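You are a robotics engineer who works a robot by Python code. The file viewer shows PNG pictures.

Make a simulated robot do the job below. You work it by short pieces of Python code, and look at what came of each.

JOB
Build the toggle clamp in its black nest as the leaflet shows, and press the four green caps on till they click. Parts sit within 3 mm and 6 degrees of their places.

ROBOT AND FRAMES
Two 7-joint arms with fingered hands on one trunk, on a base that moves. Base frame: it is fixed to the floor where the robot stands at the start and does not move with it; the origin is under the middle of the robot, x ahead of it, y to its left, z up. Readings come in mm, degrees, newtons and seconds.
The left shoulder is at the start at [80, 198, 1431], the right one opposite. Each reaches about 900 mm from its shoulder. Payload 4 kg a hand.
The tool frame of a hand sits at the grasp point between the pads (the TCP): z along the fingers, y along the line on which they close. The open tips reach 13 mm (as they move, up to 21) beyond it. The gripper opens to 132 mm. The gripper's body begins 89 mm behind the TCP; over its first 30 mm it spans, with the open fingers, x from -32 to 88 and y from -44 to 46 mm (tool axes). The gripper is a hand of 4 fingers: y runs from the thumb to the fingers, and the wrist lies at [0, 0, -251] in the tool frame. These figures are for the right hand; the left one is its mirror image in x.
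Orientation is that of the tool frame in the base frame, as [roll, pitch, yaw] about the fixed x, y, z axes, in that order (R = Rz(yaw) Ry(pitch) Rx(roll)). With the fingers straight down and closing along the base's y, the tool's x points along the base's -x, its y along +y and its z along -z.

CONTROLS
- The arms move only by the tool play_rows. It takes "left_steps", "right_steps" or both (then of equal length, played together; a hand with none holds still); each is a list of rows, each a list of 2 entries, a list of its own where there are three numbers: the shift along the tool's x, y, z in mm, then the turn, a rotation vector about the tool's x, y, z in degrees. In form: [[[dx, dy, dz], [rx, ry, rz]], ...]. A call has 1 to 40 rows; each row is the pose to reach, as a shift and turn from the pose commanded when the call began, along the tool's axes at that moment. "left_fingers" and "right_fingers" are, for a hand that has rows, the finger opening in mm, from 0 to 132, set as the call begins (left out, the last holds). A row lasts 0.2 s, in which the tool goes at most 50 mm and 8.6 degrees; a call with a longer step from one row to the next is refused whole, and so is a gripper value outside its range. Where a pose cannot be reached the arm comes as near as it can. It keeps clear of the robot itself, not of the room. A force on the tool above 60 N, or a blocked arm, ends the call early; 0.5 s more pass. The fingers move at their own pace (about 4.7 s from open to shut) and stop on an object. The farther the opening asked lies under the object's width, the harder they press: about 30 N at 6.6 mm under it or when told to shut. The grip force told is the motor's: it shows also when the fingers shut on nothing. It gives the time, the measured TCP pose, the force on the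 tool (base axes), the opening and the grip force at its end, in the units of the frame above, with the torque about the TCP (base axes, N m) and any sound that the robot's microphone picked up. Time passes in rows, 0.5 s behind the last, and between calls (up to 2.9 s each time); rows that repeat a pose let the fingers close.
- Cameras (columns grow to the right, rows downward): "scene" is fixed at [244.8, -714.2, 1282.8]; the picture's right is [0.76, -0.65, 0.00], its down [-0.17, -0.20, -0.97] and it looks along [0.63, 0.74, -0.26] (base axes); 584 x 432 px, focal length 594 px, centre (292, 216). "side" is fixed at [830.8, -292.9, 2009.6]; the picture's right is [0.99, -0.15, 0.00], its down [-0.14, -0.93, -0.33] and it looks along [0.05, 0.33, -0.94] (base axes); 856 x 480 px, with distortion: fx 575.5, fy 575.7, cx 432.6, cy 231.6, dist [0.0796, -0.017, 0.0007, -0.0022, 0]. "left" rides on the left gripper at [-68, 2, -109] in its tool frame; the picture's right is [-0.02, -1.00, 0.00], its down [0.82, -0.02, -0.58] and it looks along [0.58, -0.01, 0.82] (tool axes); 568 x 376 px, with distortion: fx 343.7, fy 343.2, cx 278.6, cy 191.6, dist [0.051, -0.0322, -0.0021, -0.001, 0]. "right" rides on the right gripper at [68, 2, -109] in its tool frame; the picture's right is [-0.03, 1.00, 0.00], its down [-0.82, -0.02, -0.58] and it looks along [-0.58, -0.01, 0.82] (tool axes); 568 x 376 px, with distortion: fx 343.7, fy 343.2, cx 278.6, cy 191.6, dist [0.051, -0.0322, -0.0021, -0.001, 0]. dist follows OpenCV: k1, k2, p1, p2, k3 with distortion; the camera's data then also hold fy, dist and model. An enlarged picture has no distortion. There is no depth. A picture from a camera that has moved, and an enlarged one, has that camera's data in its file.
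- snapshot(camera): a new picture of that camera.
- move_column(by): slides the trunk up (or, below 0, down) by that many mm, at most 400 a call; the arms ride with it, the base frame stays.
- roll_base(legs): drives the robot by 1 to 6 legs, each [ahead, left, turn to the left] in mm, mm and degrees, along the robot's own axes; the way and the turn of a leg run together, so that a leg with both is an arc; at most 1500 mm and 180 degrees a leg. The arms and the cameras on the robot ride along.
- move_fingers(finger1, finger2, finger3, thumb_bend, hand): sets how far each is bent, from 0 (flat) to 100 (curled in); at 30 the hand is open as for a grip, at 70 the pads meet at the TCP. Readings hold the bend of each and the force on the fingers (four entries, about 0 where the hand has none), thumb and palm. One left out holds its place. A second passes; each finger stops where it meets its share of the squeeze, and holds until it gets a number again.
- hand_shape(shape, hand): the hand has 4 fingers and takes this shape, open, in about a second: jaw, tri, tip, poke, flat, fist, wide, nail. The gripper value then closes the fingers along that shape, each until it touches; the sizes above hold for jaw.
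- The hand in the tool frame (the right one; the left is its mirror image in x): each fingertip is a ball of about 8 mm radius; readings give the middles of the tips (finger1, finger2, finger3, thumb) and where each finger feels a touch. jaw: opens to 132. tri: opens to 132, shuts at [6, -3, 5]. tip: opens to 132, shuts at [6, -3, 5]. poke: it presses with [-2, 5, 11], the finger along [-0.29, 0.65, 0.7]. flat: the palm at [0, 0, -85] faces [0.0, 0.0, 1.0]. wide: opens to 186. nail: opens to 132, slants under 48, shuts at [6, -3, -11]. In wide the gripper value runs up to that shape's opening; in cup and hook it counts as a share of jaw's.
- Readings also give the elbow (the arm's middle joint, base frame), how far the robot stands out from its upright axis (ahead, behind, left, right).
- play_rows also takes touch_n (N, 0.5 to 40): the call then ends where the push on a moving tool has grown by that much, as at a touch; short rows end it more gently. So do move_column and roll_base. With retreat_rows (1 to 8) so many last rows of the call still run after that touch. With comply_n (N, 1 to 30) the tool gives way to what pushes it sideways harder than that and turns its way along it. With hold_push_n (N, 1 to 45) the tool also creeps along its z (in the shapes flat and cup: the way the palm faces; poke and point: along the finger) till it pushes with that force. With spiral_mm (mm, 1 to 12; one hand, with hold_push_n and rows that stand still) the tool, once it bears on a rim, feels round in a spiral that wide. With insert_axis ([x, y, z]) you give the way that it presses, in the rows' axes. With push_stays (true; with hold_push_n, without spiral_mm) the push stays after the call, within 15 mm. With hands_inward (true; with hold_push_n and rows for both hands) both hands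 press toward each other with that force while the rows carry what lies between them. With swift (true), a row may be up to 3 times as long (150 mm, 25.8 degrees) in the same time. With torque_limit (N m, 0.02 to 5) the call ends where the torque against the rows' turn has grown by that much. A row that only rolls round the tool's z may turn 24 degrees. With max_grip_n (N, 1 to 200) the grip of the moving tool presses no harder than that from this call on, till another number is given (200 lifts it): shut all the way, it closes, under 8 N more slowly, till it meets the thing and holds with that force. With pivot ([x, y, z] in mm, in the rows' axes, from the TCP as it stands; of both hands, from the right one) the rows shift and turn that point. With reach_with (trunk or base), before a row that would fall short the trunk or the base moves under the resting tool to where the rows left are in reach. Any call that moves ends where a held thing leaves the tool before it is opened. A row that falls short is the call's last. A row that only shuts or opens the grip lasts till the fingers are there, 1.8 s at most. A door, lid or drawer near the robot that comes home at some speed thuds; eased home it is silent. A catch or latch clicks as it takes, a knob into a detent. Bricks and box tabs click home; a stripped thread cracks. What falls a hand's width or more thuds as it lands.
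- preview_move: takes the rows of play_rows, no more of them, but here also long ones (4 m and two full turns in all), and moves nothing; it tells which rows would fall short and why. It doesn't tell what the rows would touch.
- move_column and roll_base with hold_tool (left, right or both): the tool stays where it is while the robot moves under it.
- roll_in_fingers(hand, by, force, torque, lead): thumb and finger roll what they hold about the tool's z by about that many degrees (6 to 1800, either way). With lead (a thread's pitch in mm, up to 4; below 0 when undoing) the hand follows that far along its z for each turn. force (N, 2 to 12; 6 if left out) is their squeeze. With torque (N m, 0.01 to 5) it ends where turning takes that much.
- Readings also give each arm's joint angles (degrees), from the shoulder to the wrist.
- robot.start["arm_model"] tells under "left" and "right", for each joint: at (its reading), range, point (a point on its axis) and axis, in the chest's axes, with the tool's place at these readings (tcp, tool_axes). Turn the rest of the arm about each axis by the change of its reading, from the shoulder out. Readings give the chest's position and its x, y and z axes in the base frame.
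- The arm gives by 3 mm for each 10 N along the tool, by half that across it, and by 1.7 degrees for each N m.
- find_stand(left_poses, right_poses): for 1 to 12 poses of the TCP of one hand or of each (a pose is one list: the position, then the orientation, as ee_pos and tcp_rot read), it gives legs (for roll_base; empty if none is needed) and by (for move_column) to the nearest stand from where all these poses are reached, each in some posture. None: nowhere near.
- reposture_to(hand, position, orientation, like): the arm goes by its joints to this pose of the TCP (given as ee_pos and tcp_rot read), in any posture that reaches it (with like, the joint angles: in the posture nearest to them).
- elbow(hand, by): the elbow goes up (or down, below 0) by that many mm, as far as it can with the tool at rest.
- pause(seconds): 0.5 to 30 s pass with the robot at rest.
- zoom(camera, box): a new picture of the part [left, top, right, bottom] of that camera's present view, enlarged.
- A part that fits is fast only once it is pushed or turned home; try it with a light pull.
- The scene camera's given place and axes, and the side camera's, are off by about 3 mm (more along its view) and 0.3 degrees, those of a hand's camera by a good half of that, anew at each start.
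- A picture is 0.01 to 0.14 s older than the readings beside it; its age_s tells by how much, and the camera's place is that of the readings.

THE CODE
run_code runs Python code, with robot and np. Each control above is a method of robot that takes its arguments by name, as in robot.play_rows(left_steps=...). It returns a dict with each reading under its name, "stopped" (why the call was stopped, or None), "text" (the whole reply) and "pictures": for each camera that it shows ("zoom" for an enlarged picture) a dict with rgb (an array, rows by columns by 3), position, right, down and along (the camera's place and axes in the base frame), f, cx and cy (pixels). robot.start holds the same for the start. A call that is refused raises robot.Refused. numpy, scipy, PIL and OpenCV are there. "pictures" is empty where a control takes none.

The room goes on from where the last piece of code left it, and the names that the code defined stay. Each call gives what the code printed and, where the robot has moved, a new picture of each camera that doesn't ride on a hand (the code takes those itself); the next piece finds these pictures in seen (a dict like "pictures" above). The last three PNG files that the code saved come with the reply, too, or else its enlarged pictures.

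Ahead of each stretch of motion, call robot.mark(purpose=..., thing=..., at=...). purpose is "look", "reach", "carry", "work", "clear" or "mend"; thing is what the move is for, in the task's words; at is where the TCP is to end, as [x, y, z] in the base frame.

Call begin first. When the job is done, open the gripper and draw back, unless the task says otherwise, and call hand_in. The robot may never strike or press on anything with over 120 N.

Request:
begin()

```text
The code runs in /workdir/runs/start0.
time: 0.0
left_ee_pos: [341.6, 307.0, 1002.1]
left_tcp_rot: [179.9, 0.0, -179.9]
left_contact_force: [-0.1, 0.1, -0.1]
left_torque: [0.02, 0.0, 0.01]
left_finger_gap: 131.9
left_grasp_force: 0.0
left_shape: jaw
left_bend: [30.0, 30.0, 30.0, 30.0]
left_finger forces: [0.0, 0.0, 0.0, 0.0, 0.0, 0.1]
left_fingertips: [[-18.0, 74.0, 5.6], [18.2, 73.7, 5.4], [17.6, -73.2, 5.4], [-17.7, -73.5, 4.9]]
left_joint angles: [22.6, -40.2, 62.9, 91.6, 63.2, -151.7, 130.6]
left_elbow: [70.0, 194.2, 1163.3]
right_ee_pos: [376.9, -94.2, 1002.7]
right_tcp_rot: [-179.9, 0.0, -179.8]
right_contact_force: [-0.2, 0.9, 0.2]
right_torque: [0.01, 0.02, 0.0]
right_finger_gap: 131.9
right_grasp_force: 0.1
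right_shape: jaw
right_bend: [30.0, 30.0, 30.0, 30.0]
right_finger forces: [0.0, 0.0, 0.1, 0.1, 0.1, 0.0]
right_fingertips: [[18.2, 74.8, 5.1], [-17.5, 73.4, 4.9], [-18.4, -73.4, 4.8], [18.3, -73.7, 4.8]]
right_joint angles: [-19.2, -33.7, 62.9, 85.1, 63.0, -151.5, -7.7]
right_elbow: [101.1, -191.6, 1158.2]
trunk travel left (down, up): [-840.0, 0.0]
robot x, y, heading: [-2.0, 1.6, 0.1]
stands out: [437.0, 275.0, 390.0, 298.0]
chest position: [1.9, 0.1, 1430.2]
chest axes: [[1.0, 0.0, -0.001], [0.0, 1.0, -0.0003], [0.001, 0.0003, 1.0]]
at 0 s; pictures: scene, side
```

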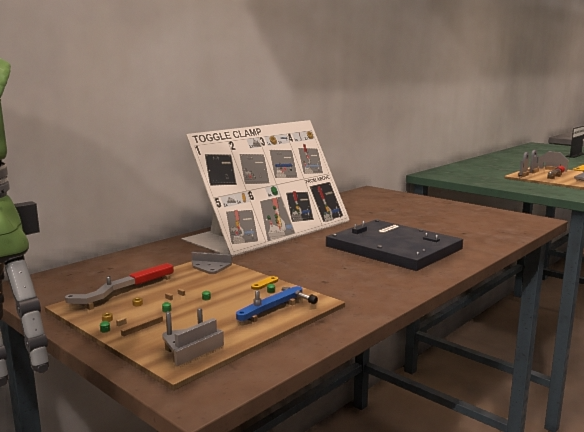

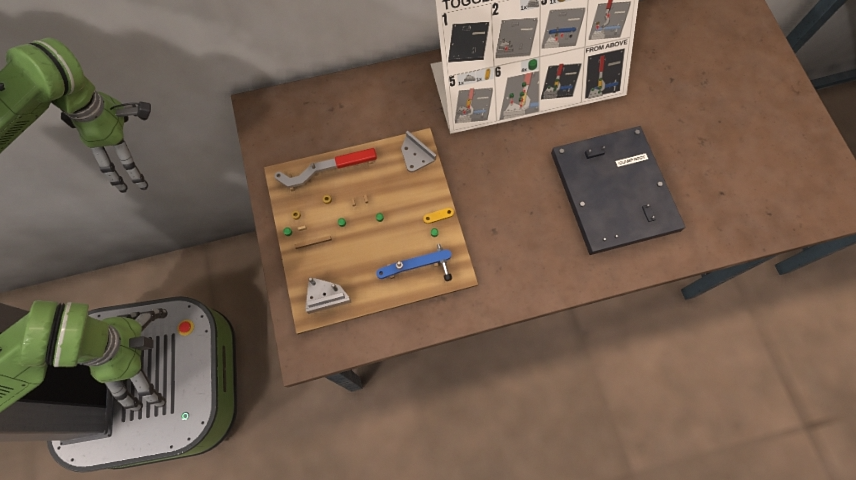

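```python
print(robot.start.keys())
for k,v in robot.start['pictures'].items():
    print(k,{a:b for a,b in v.items() if a!='rgb'})
print(robot.start['arm_model'])
from PIL import Image
def save(p,name,s=1):
    im=Image.fromarray(p['rgb'] if isinstance(p,dict) else p)
    if s!=1: im=im.resize((int(im.width*s),int(im.height*s)),Image.LANCZOS)
    im.save(name)
r=robot.zoom(camera='scene',box=[180,110,360,260]); print(r['text']); z=r['pictures']['zoom']; print(z['rgb'].shape); save(z,'a.png')
r=robot.zoom(camera='side',box=[430,0,650,140]); z=r['pictures']['zoom']; print(z['rgb'].shape);save(z,'b.png')
```

```text
dict_keys(['stopped', 'text', 'time', 'left_ee_pos', 'left_tcp_rot', 'left_contact_force', 'left_torque', 'left_finger_gap', 'left_grasp_force', 'left_shape', 'left_bend', 'left_finger forces', 'left_fingertips', 'left_joint angles', 'left_elbow', 'right_ee_pos', 'right_tcp_rot', 'right_contact_force', 'right_torque', 'right_finger_gap', 'right_grasp_force', 'right_shape', 'right_bend', 'right_finger forces', 'right_fingertips', 'right_joint angles', 'right_elbow', 'trunk travel left (down, up)', 'robot x, y, heading', 'stands out', 'chest position', 'chest axes', 'pictures', 'arm_model'])
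scene {'position': array([ 244.8, -714.2, 1282.8]), 'right': array([ 0.7615, -0.6481,  0.    ]), 'down': array([-0.1665, -0.1956, -0.9665]), 'along': array([ 0.6264,  0.736 , -0.2568]), 'f': 593.5, 'cx': 292.0, 'cy': 216.0, 'age_s': 0.083}
right {'position': array([ 308.2,  -93.7, 1110.2]), 'right': array([ 0.0241,  0.9997, -0.0021]), 'down': array([ 0.8161, -0.0184,  0.5776]), 'along': array([ 0.5774, -0.0157, -0.8164]), 'f': 343.7, 'cx': 278.6, 'cy': 191.6, 'fy': 343.2, 'dist': array([ 0.051 , -0.0322, -0.0021, -0.001 ,  0.    ]), 'model': 'radial', 'age_s': 0.1}
left {'position': array([ 409.7,  308.4, 1111. ]), 'right': array([ 0.0249, -0.9997, -0.0024]), 'down': array([-0.8162, -0.0217,  0.5773]), 'along': array([-0.5772, -0.0124, -0.8165]), 'f': 343.7, 'cx': 278.6, 'cy': 191.6, 'fy': 343.2, 'dist': array([ 0.051 , -0.0322, -0.0021, -0.001 ,  0.    ]), 'model': 'radial', 'age_s': 0.103}
side {'position': array([ 830.8, -292.9, 2009.6]), 'right': array([ 0.9887, -0.1501,  0.    ]), 'down': array([-0.1417, -0.9331, -0.3304]), 'along': array([ 0.0496,  0.3267, -0.9438]), 'f': 575.5, 'cx': 432.6, 'cy': 231.6, 'fy': 575.7, 'dist': array([ 0.0796, -0.017 ,  0.0007, -0.0022,  0.    ]), 'model': 'radial', 'age_s': 0.098}
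{'left': {'at': [22.6, -40.21, 62.89, 91.62, 63.2, -151.72, 130.61], 'range': [[-107.0, 107.0], [-66.0, 124.0], [-26.0, 95.0], [2.0, 147.0], [-164.0, 164.0], [-164.0, 164.0], [-172.0, 172.0]], 'point': [[78.5, 197.0, 100.3], [78.6, 197.1, 0.3], [-21.4, 155.5, -128.1], [69.2, 193.2, -269.0], [165.1, 233.0, -261.6], [339.6, 305.7, -176.0], [339.7, 305.8, -246.0]], 'axis': [[-0.001, -0.0003, 1.0], [0.3842, -0.9232, 0.0001], [0.3842, -0.9232, 0.0001], [0.3842, -0.9232, 0.0001], [-0.841, -0.35, -0.4125], [-0.565, -0.658, 0.4978], [-0.002, -0.0019, 1.0]], 'slides': [False, False, False, False, False, False, False], 'tcp': [340.1, 306.1, -427.4], 'tool_axes': [[-1.0, 0.0006, -0.002], [0.0006, 1.0, 0.0019], [0.002, 0.0019, -1.0]]}, 'right': {'at': [-19.24, -33.7, 62.85, 85.05, 63.04, -151.54, -7.74], 'range': [[-107.0, 107.0], [-66.0, 124.0], [-26.0, 95.0], [2.0, 147.0], [-164.0, 164.0], [-164.0, 164.0], [-172.0, 172.0]], 'point': [[78.5, -198.0, 100.2], [78.6, -198.0, 0.2], [-9.3, -228.6, -139.7], [97.8, -191.3, -268.7], [195.8, -157.1, -261.4], [374.4, -94.8, -176.1], [374.6, -94.8, -246.1]], 'axis': [[0.001, 0.0003, -1.0], [0.3295, -0.9442, 0.0], [0.3295, -0.9442, 0.0], [0.3295, -0.9442, 0.0], [0.8607, 0.3004, 0.411], [0.8594, -0.116, -0.4981], [0.0024, -0.0004, -1.0]], 'slides': [False, False, False, False, False, False, False], 'tcp': [375.0, -94.9, -427.5], 'tool_axes': [[-1.0, -0.001, -0.0024], [-0.001, 1.0, -0.0004], [0.0024, -0.0004, -1.0]]}}
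2.88 times; it has an f, cx and cy of its own
(432, 584, 3)
(479, 856, 3)
at 0 s; pictures: a.png, b.png
```

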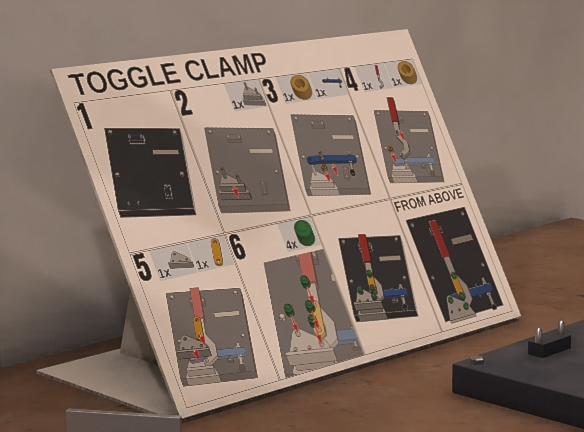

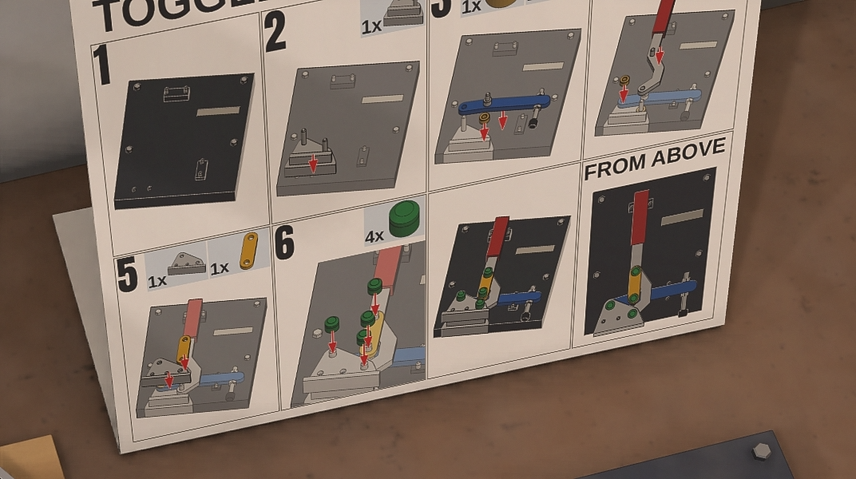

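```python
def zm(cam,box,name=None,s=1):
    r=robot.zoom(camera=cam,box=box); z=r['pictures']['zoom']
    if name: save(z,name,s)
    return z
a=zm('side',[490,0,590,62],'a.png',1.5)
b=zm('side',[560,0,660,56],'b.png',1.5)
c=zm('side',[445,60,555,128],'c.png',1.5)
```

```text
at 0 s; pictures: a.png, b.png, c.png
```

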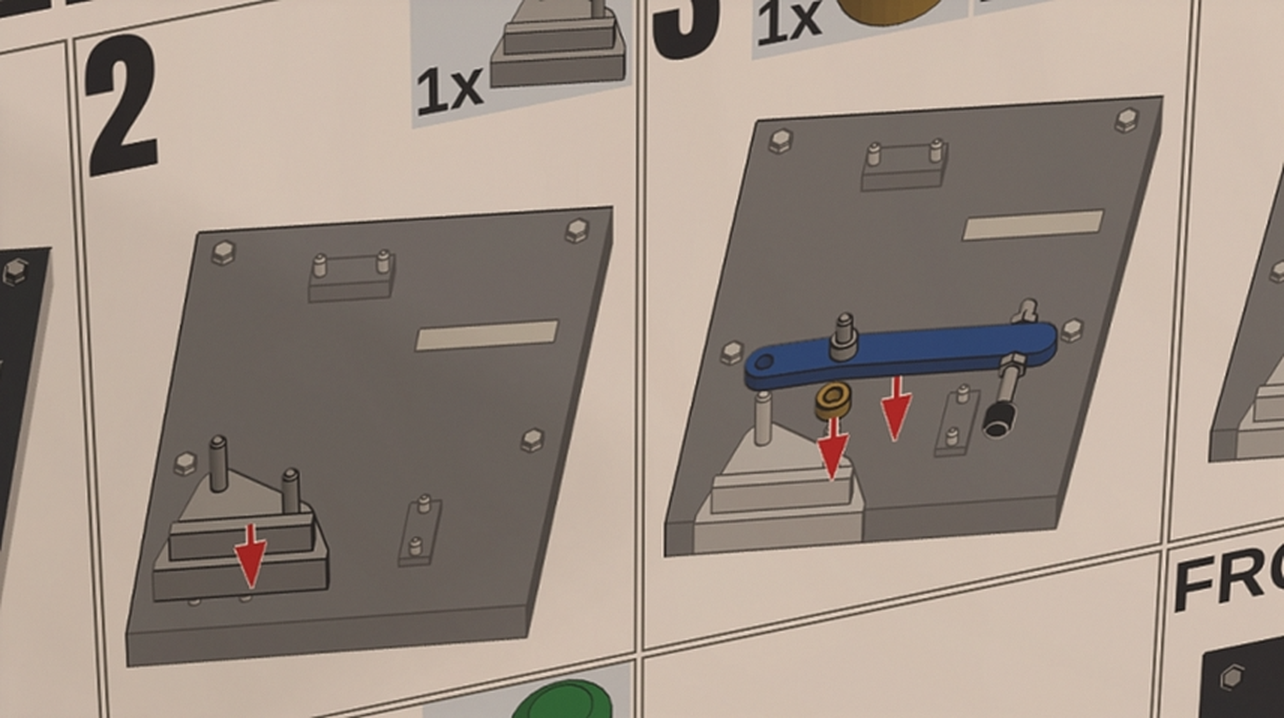

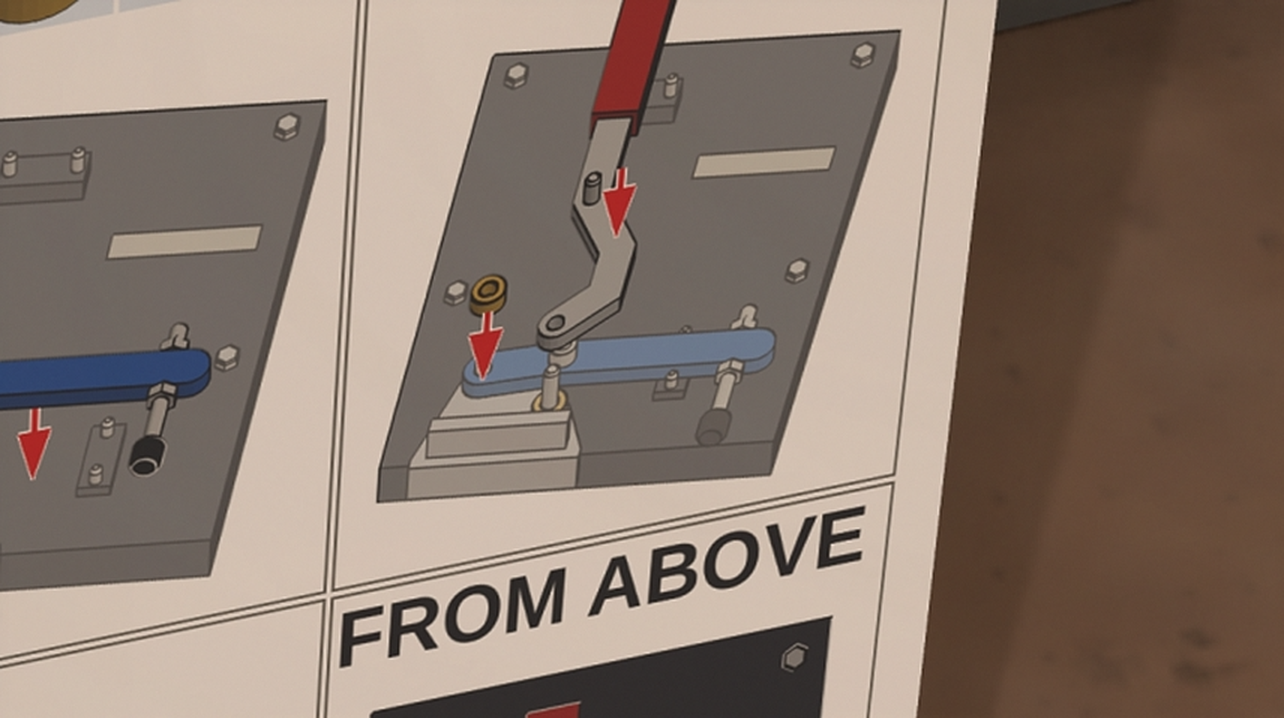

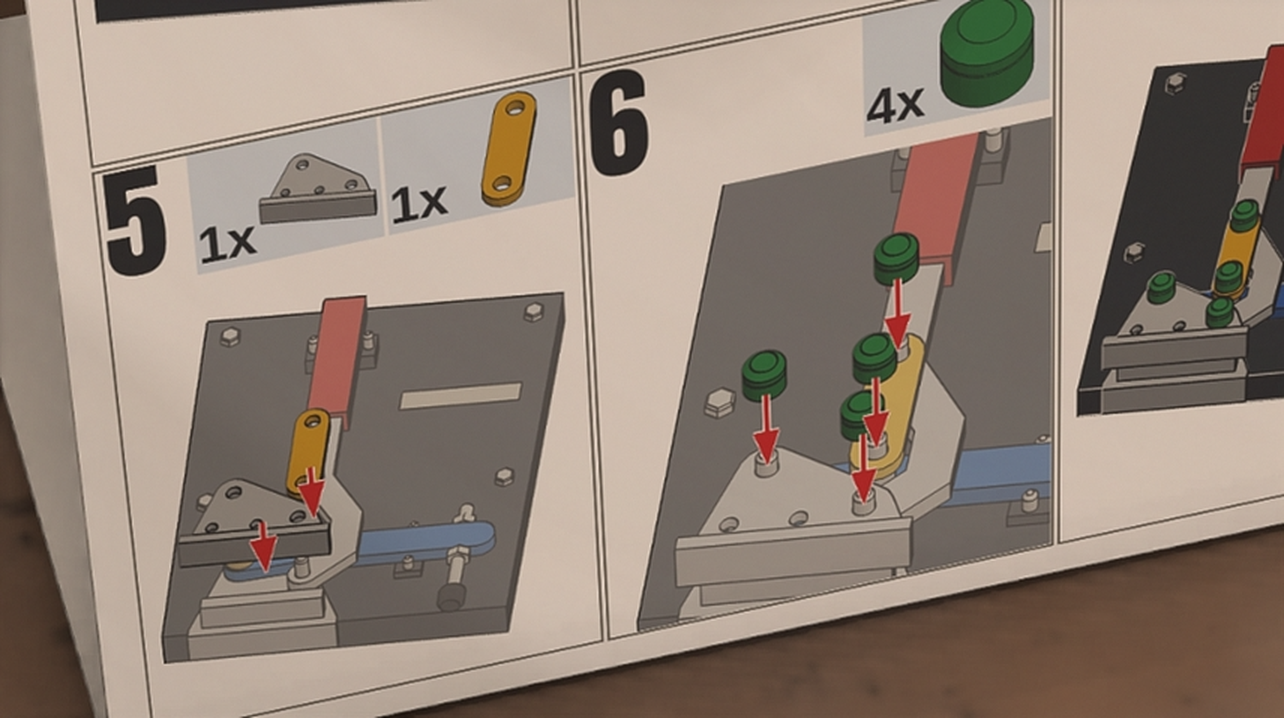

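```python
a=zm('side',[535,40,640,106],'a.png',1.5)
b=zm('scene',[240,125,325,188],'b.png',2)
c=zm('scene',[215,180,305,250],'c.png',2)
```

```text
at 0 s; pictures: a.png, b.png, c.png
```

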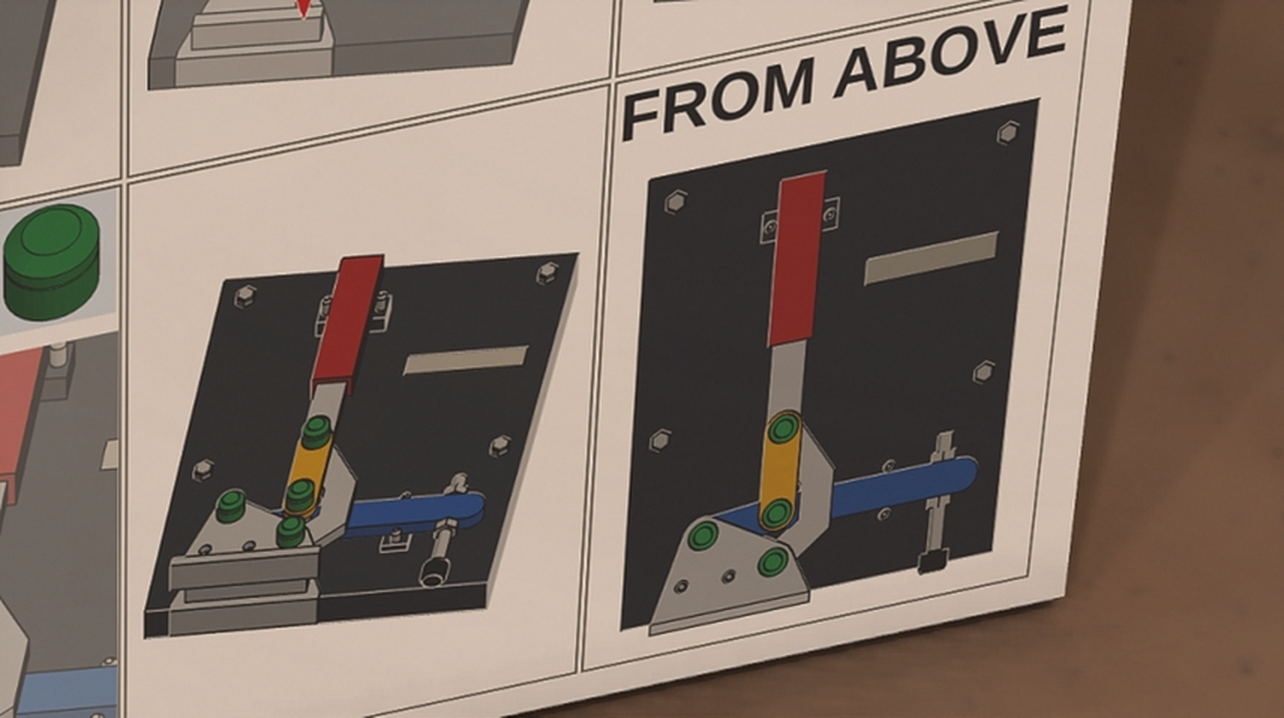

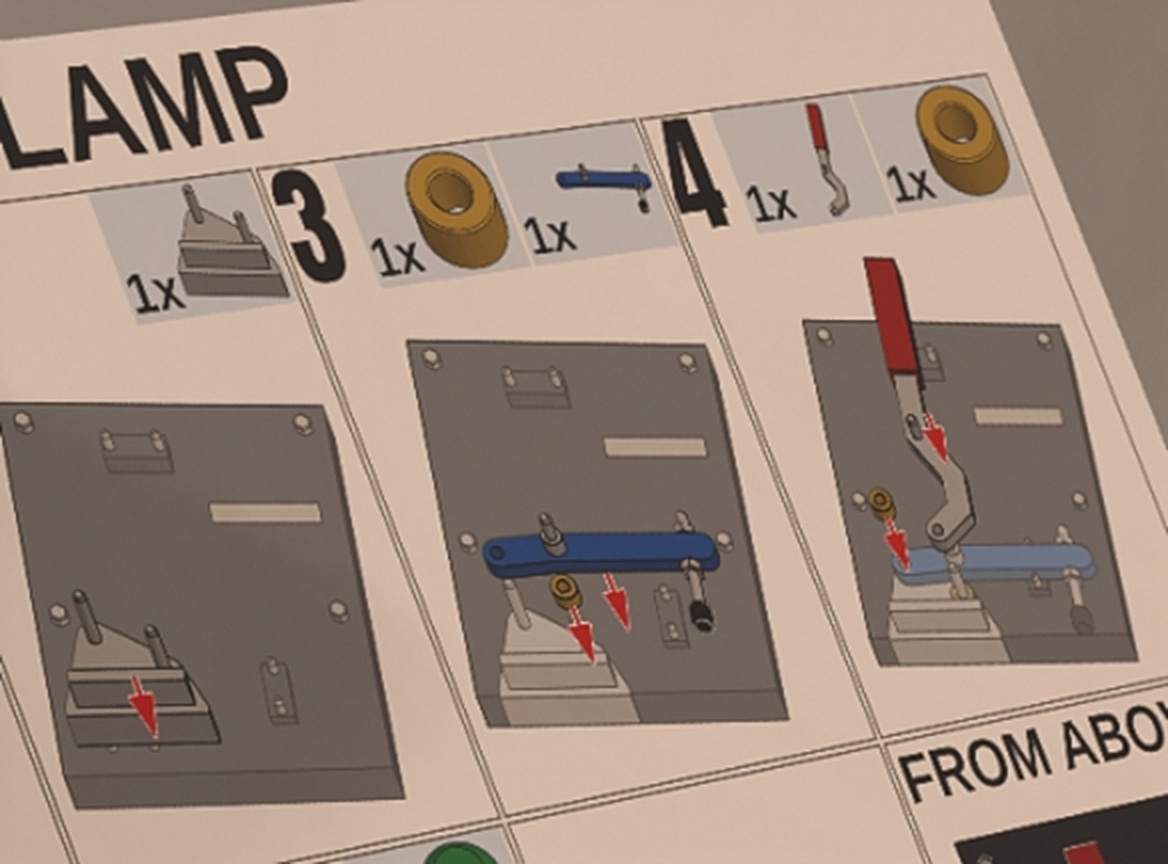

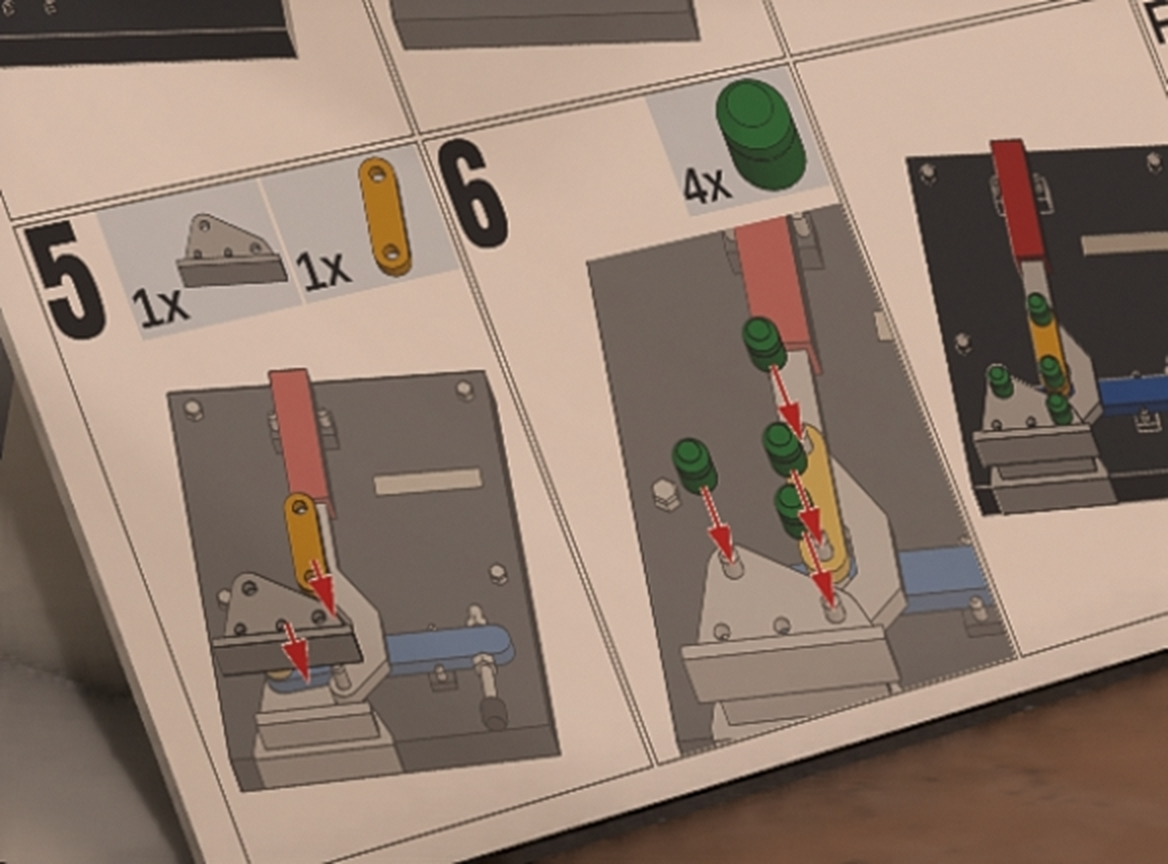

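```python
a=zm('side',[255,120,485,250],'a.png',1.5)
b=zm('side',[265,210,495,340],'b.png',1.5)
c=zm('side',[510,120,740,260],'c.png',1.5)
```

```text
at 0 s; pictures: a.png, b.png, c.png
```

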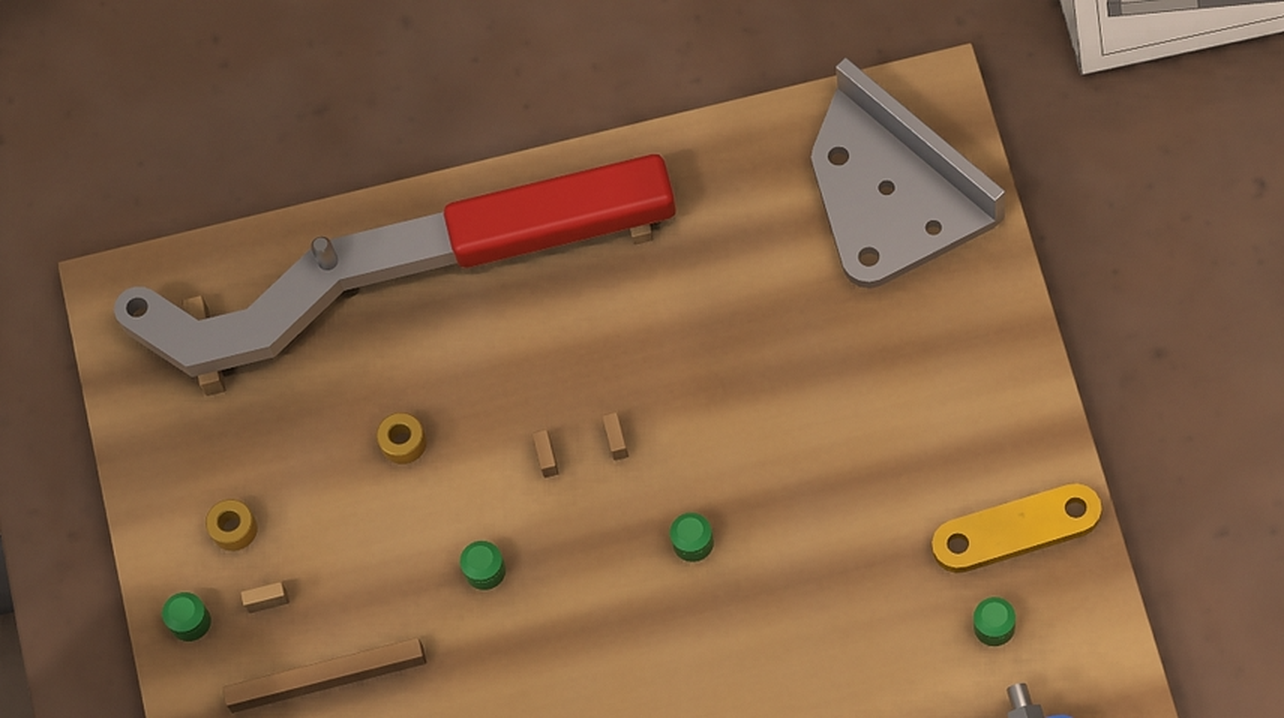

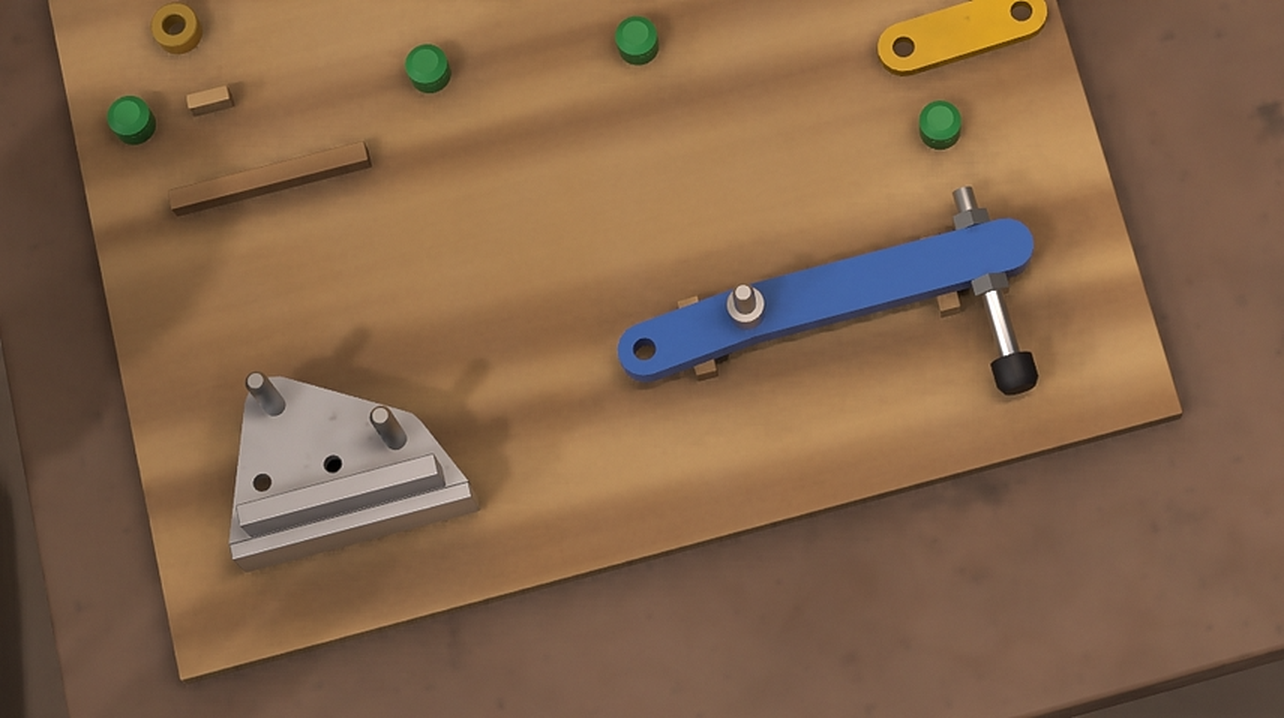

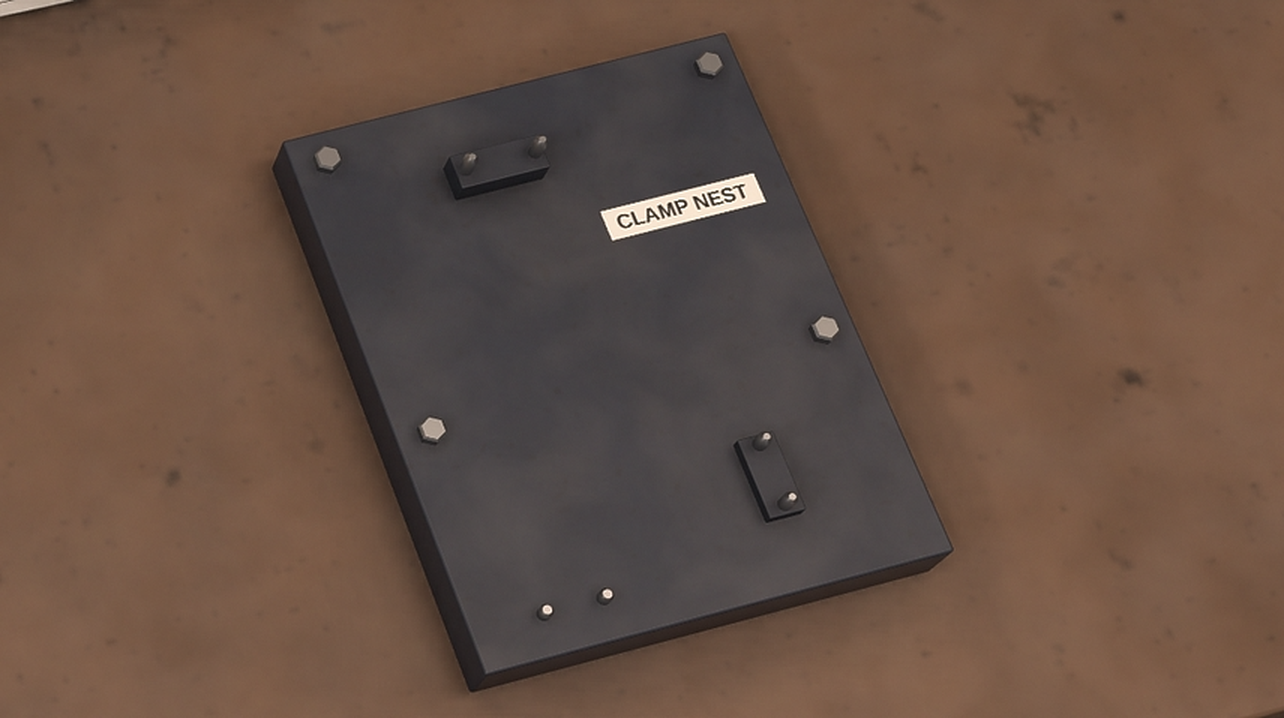

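```python
a=zm('scene',[145,295,245,370],'a.png',2)
b=zm('scene',[225,260,325,335],'b.png',2)
c=zm('scene',[320,195,470,290],'c.png',2)
```

```text
at 0 s; pictures: a.png, b.png, c.png
```

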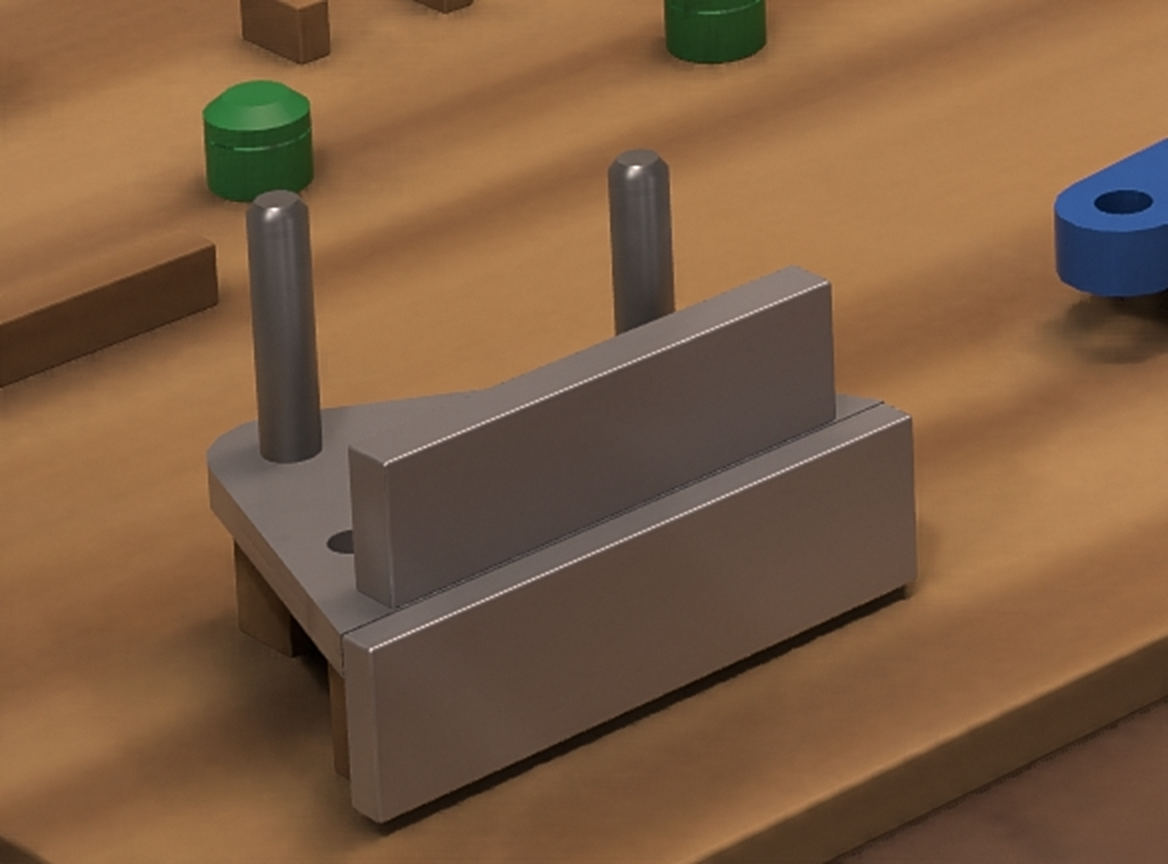

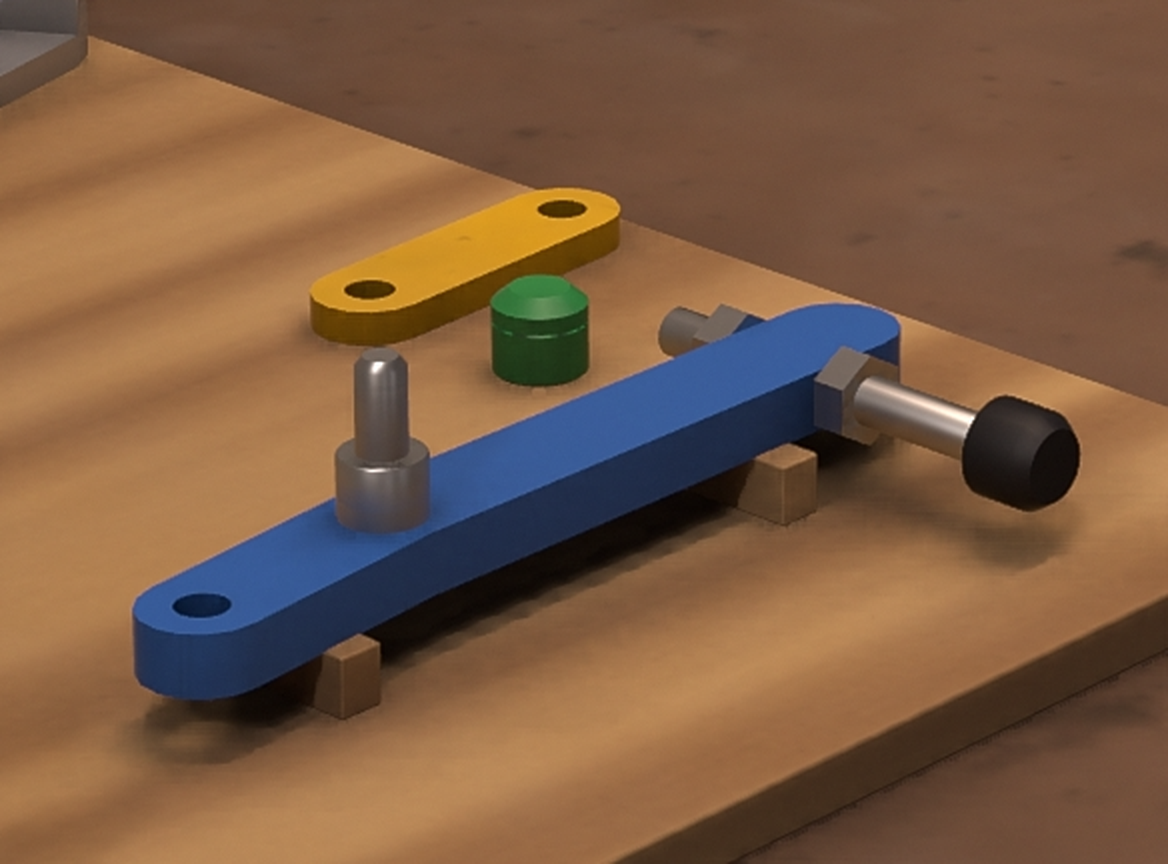

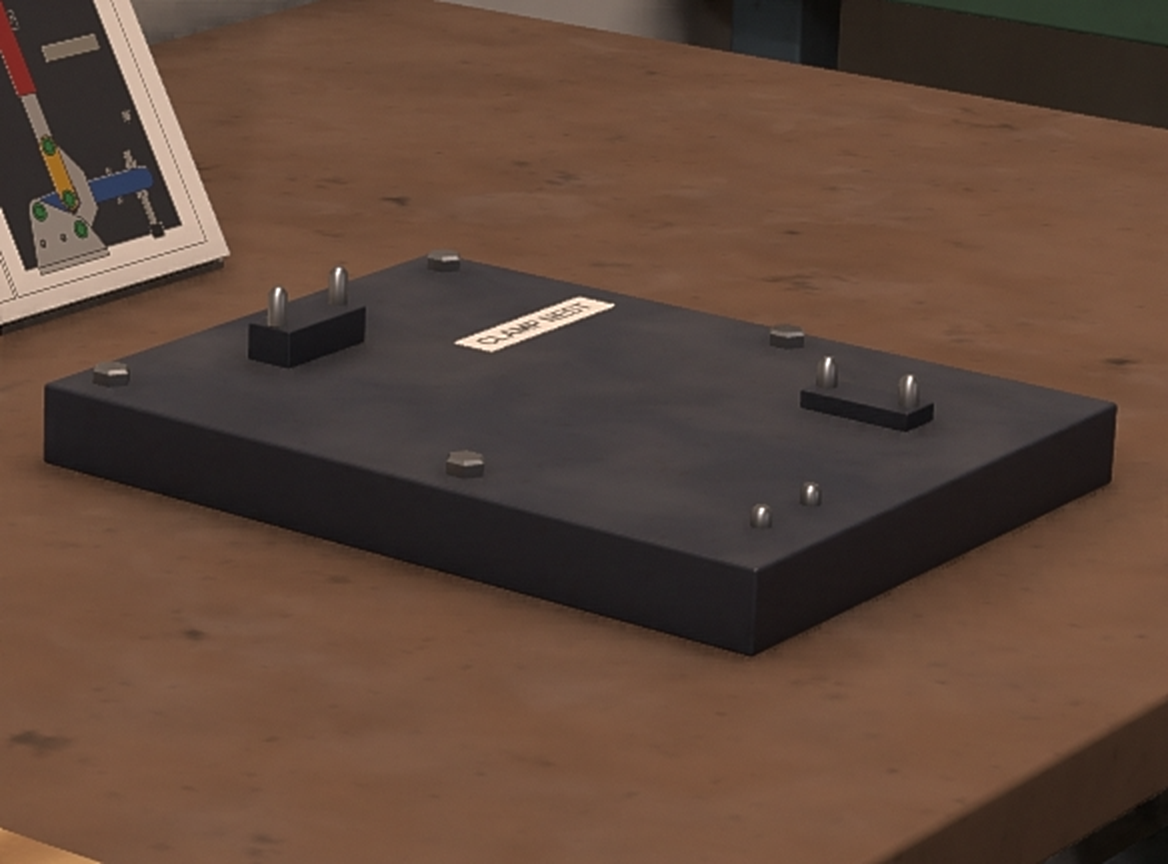

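```python
a=zm('scene',[60,250,180,340],'a.png',2)
b=zm('scene',[150,240,250,315],'b.png',2)
c=zm('side',[285,265,375,320],'c.png',1.5)
```

```text
at 0 s; pictures: a.png, b.png, c.png
```

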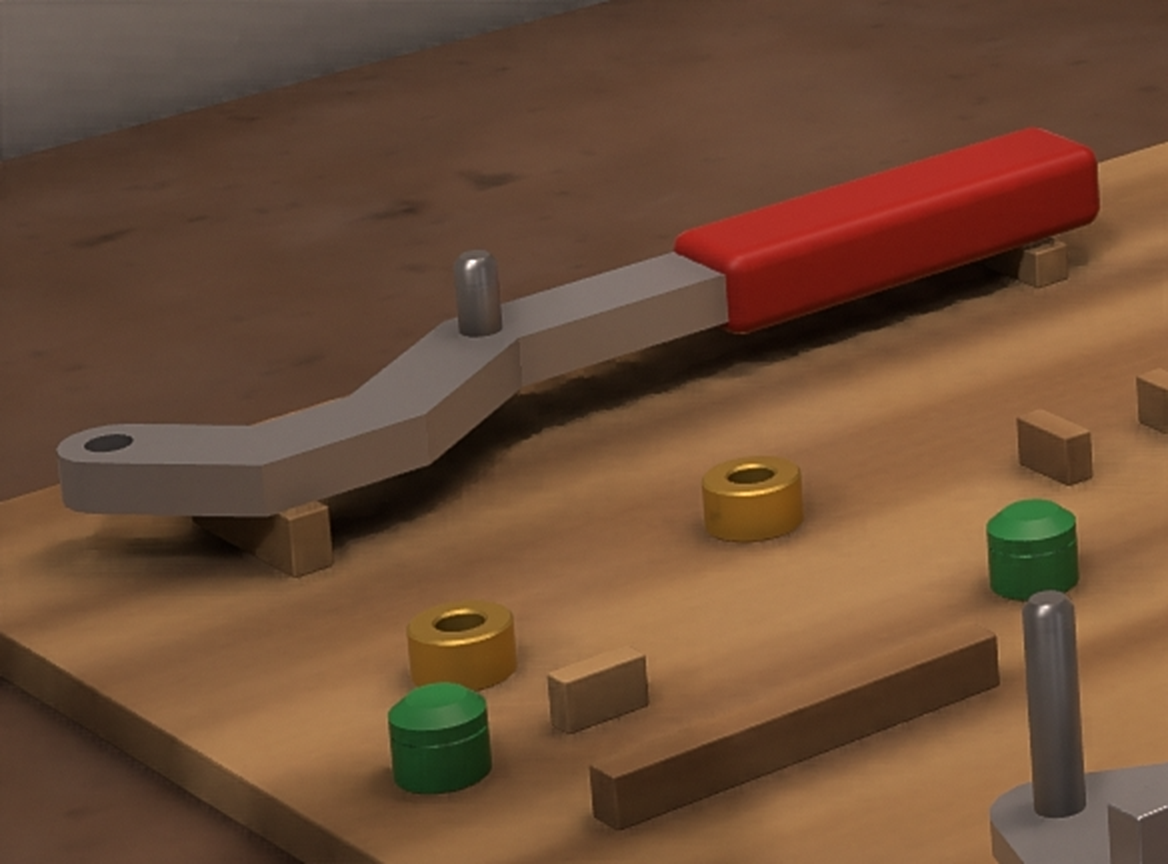

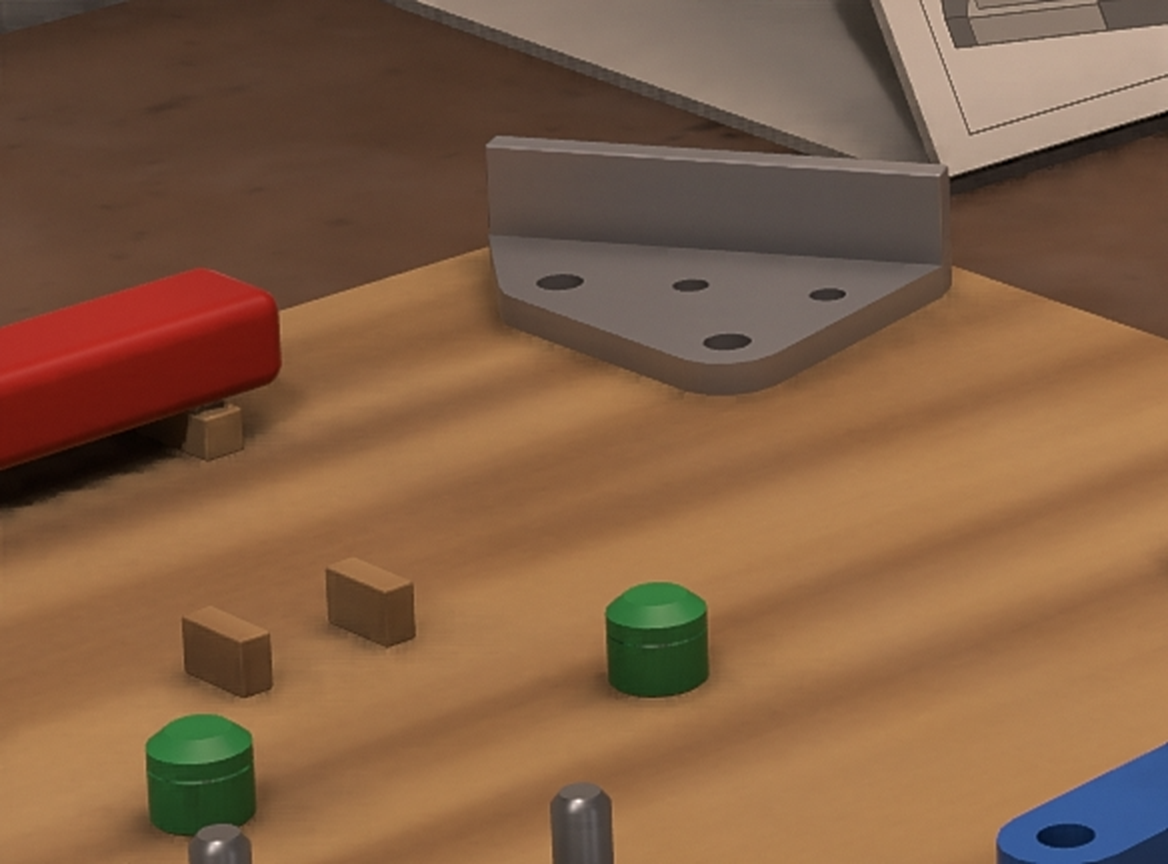

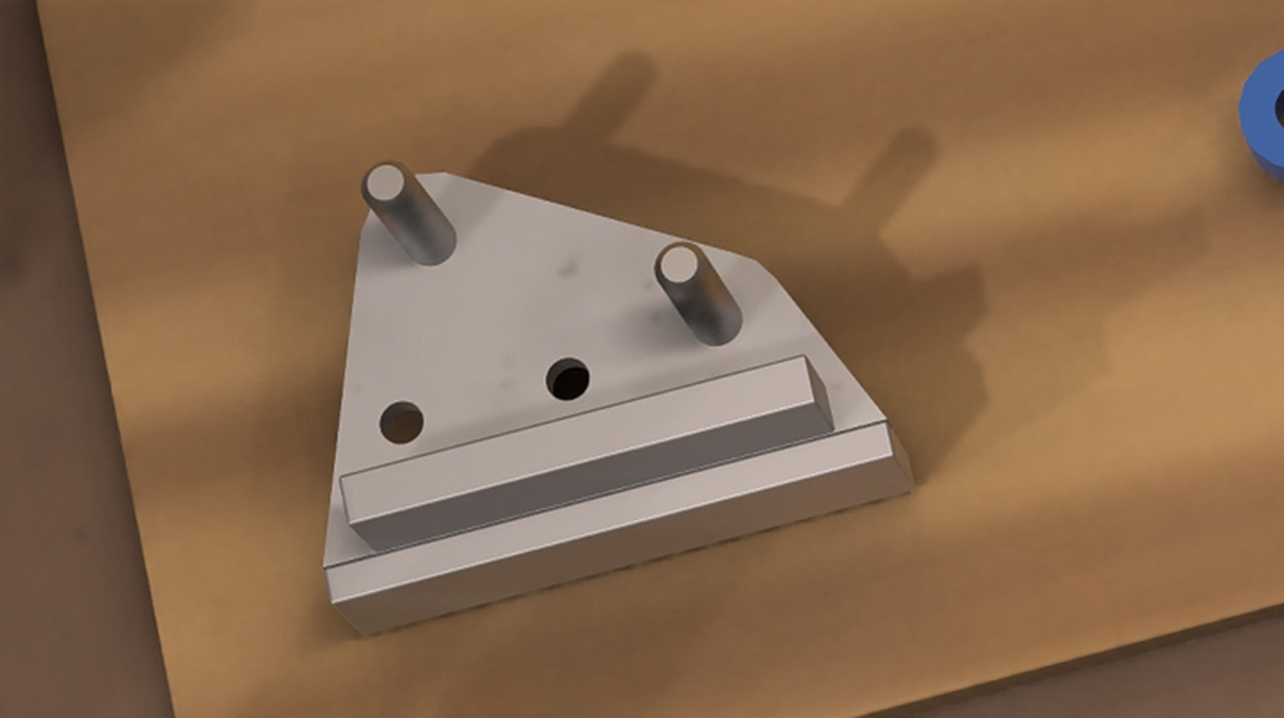

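```python
import cv2
from scipy.spatial.transform import Rotation as Rot
np.set_printoptions(precision=2,suppress=True,linewidth=160)
def ray(p,u,v,s=1):
    u=(u+0.5)/s-0.5; v=(v+0.5)/s-0.5
    if 'dist' in p and p['dist'] is not None:
        K=np.array([[p['f'],0,p['cx']],[0,p.get('fy',p['f']),p['cy']],[0,0,1]])
        x,y=cv2.undistortPoints(np.array([[[u,v]]],float),K,np.array(p['dist']))[0,0]
    else:
        x=(u-p['cx'])/p['f']; y=(v-p['cy'])/p.get('fy',p['f'])
    d=x*np.array(p['right'])+y*np.array(p['down'])+np.array(p['along'])
    return np.array(p['position'],float),d/np.linalg.norm(d)
def onz(p,u,v,z,s=1):
    o,d=ray(p,u,v,s); return o+d*(z-o[2])/d[2]
def proj(p,P,s=1):
    P=np.atleast_2d(P)-np.array(p['position'])
    M=np.linalg.inv(np.array([p['right'],p['down'],p['along']]).T)
    Q=P@M.T
    x=Q[:,0]/Q[:,2]; y=Q[:,1]/Q[:,2]
    if 'dist' in p and p['dist'] is not None:
        k1,k2,p1,p2,k3=p['dist']; r2=x*x+y*y; k=1+k1*r2+k2*r2**2+k3*r2**3
        x,y=x*k+2*p1*x*y+p2*(r2+2*x*x), y*k+p1*(r2+2*y*y)+2*p2*x*y
    uv=np.stack([x*p['f']+p['cx'],y*p.get('fy',p['f'])+p['cy']],1)
    return (uv+0.5)*s-0.5
def tri(*rays):
    A=np.zeros((3,3));b=np.zeros(3)
    for o,d in rays:
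        M=np.eye(3)-np.outer(d,d);A+=M;b+=M@o
    P=np.linalg.solve(A,b)
    if len(rays)==2:
        n=np.cross(rays[0][1],rays[1][1]);n/=np.linalg.norm(n); return P,float((rays[0][0]-rays[1][0])@n)
    return P,max(np.linalg.norm(np.cross(P-o,d)) for o,d in rays)
Z={}
Z['s_base']=zm('scene',[145,295,245,370]);Z['s_arm']=zm('scene',[225,260,325,335]);Z['s_nest']=zm('scene',[320,195,470,290])
Z['s_hand']=zm('scene',[60,250,180,340]);Z['s_plate']=zm('scene',[150,240,250,315])
Z['t_base']=zm('side',[285,265,375,320]);Z['t_up']=zm('side',[255,120,485,250]);Z['t_low']=zm('side',[265,210,495,340]);Z['t_nest']=zm('side',[510,120,740,260])
for k in ['s_base','t_base']: print({a:b for a,b in Z[k].items() if a!='rgb'})
pairs={
'pinA':(('s_base',277,199),('t_base',385,182)),
'pinB':(('s_base',637,157),('t_base',679,263)),
'rib_fl':(('s_base',386,464),('t_base',349,522)),
'rib_fr':(('s_base',830,282),('t_base',814,399)),
'rib_bl':(('s_base',349,447),('t_base',340,477)),
'rib_br':(('s_base',795,266),('t_base',804,355)),
'fl_fl':(('s_base',371,652),('t_base',332,602)),
'fl_fr':(('s_base',911,415),('t_base',893,455)),
'armhole':(('s_arm',201,605),('t_low',644,348)),
'armpin':(('s_arm',379,354),('t_low',743,293)),
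'link1':(('s_arm',370,289),('t_up',958,543)),
'link2':(('s_arm',562,208),('t_up',1075,507)),
'hhole':(('s_hand',108,442),('t_up',136,307)),
'hpin':(('s_hand',475,256),('t_up',320,245)),
'sp1':(('s_hand',460,621),('t_up',228,521)),
'sp2':(('s_hand',751,473),('t_up',399,433)),
'plB':(('s_plate',560,282),('t_up',838,156)),
'plA':(('s_plate',727,342),('t_up',869,256)),
'pl3':(('s_plate',690,285),('t_up',886,187)),
'pl4':(('s_plate',827,294),('t_up',933,227)),
'n_fl':(('s_nest',757,569),('t_nest',485,674)),
'n_fr':(('s_nest',1116,405),('t_nest',953,549)),
'n_bl':(('s_nest',45,386),('t_nest',285,143)),
'np1':(('s_nest',761,507),('t_nest',547,610)),
'np2':(('s_nest',810,484),('t_nest',607,594)),
'na1':(('s_nest',827,357),('t_nest',766,436)),
'na2':(('s_nest',909,375),('t_nest',792,496)),
'nh1':(('s_nest',277,287),('t_nest',471,156)),
'nh2':(('s_nest',338,266),('t_nest',542,139)),
}
for k,(a,b) in pairs.items():
    P,e=tri(ray(Z[a[0]],a[1],a[2],2),ray(Z[b[0]],b[1],b[2],1.5)); print(k,P,round(e,2))
save(robot.start['pictures']['right'],'a.png');save(robot.start['pictures']['left'],'b.png')
```

```text
{'position': array([ 244.8, -714.2, 1282.8]), 'right': array([ 0.76, -0.65,  0.  ]), 'down': array([-0.17, -0.2 , -0.97]), 'along': array([ 0.63,  0.74, -0.26]), 'f': 3418.3, 'cx': 850.7, 'cy': -455.0, 'age_s': 0.083}
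{'position': array([ 830.8, -292.9, 2009.6]), 'right': array([ 0.99, -0.15,  0.  ]), 'down': array([-0.14, -0.93, -0.33]), 'along': array([ 0.05,  0.33, -0.94]), 'f': 5016.6, 'cx': 1316.8, 'cy': -288.8, 'age_s': 0.098}
pinA [636.27  26.39 916.54] 4.94
pinB [678.69   7.4  916.71] 4.96
rib_fl [624.11 -20.65 900.7 ] 4.51
rib_fr [694.85 -12.43 901.13] 4.52
rib_bl [623.17 -13.49 900.58] 4.81
rib_br [694.01  -5.46 901.21] 4.6
fl_fl [616.85 -27.61 880.35] 4.45
fl_fr [703.41 -17.83 881.39] 4.82
armhole [771.44  29.26 876.06] 4.83
armpin [810.35  37.21 901.92] 5.45
link1 [883.48 137.08 863.45] 5.52
link2 [930.27 144.73 864.03] 5.38
hhole [580.38 276.49 878.12] 6.11
hpin [655.7  284.59 893.53] 6.39
sp1 [607.22 186.96 865.75] 5.57
sp2 [675.5  213.41 866.43] 5.79
plB [859.84 308.24 864.02] 6.53
plA [866.11 262.71 863.66] 6.36
pl3 [876.99 291.65 864.02] 6.41
pl4 [893.05 271.23 864.17] 6.28
n_fl [1207.51    9.82  875.05] 4.44
n_fr [1408.08   33.06  875.76] 4.66
n_bl [1179.21  255.24  874.9 ] 7.15
np1 [1236.42   31.04  880.96] 5.16
np2 [1261.75   33.86  881.57] 5.16
na1 [1338.86   87.31  891.69] 5.37
na2 [1342.26   60.42  891.63] 5.18
nh1 [1247.13  224.96  900.43] 5.92
nh2 [1278.05  228.14  900.93] 6.28
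at 0 s; pictures: a.png, b.png
```

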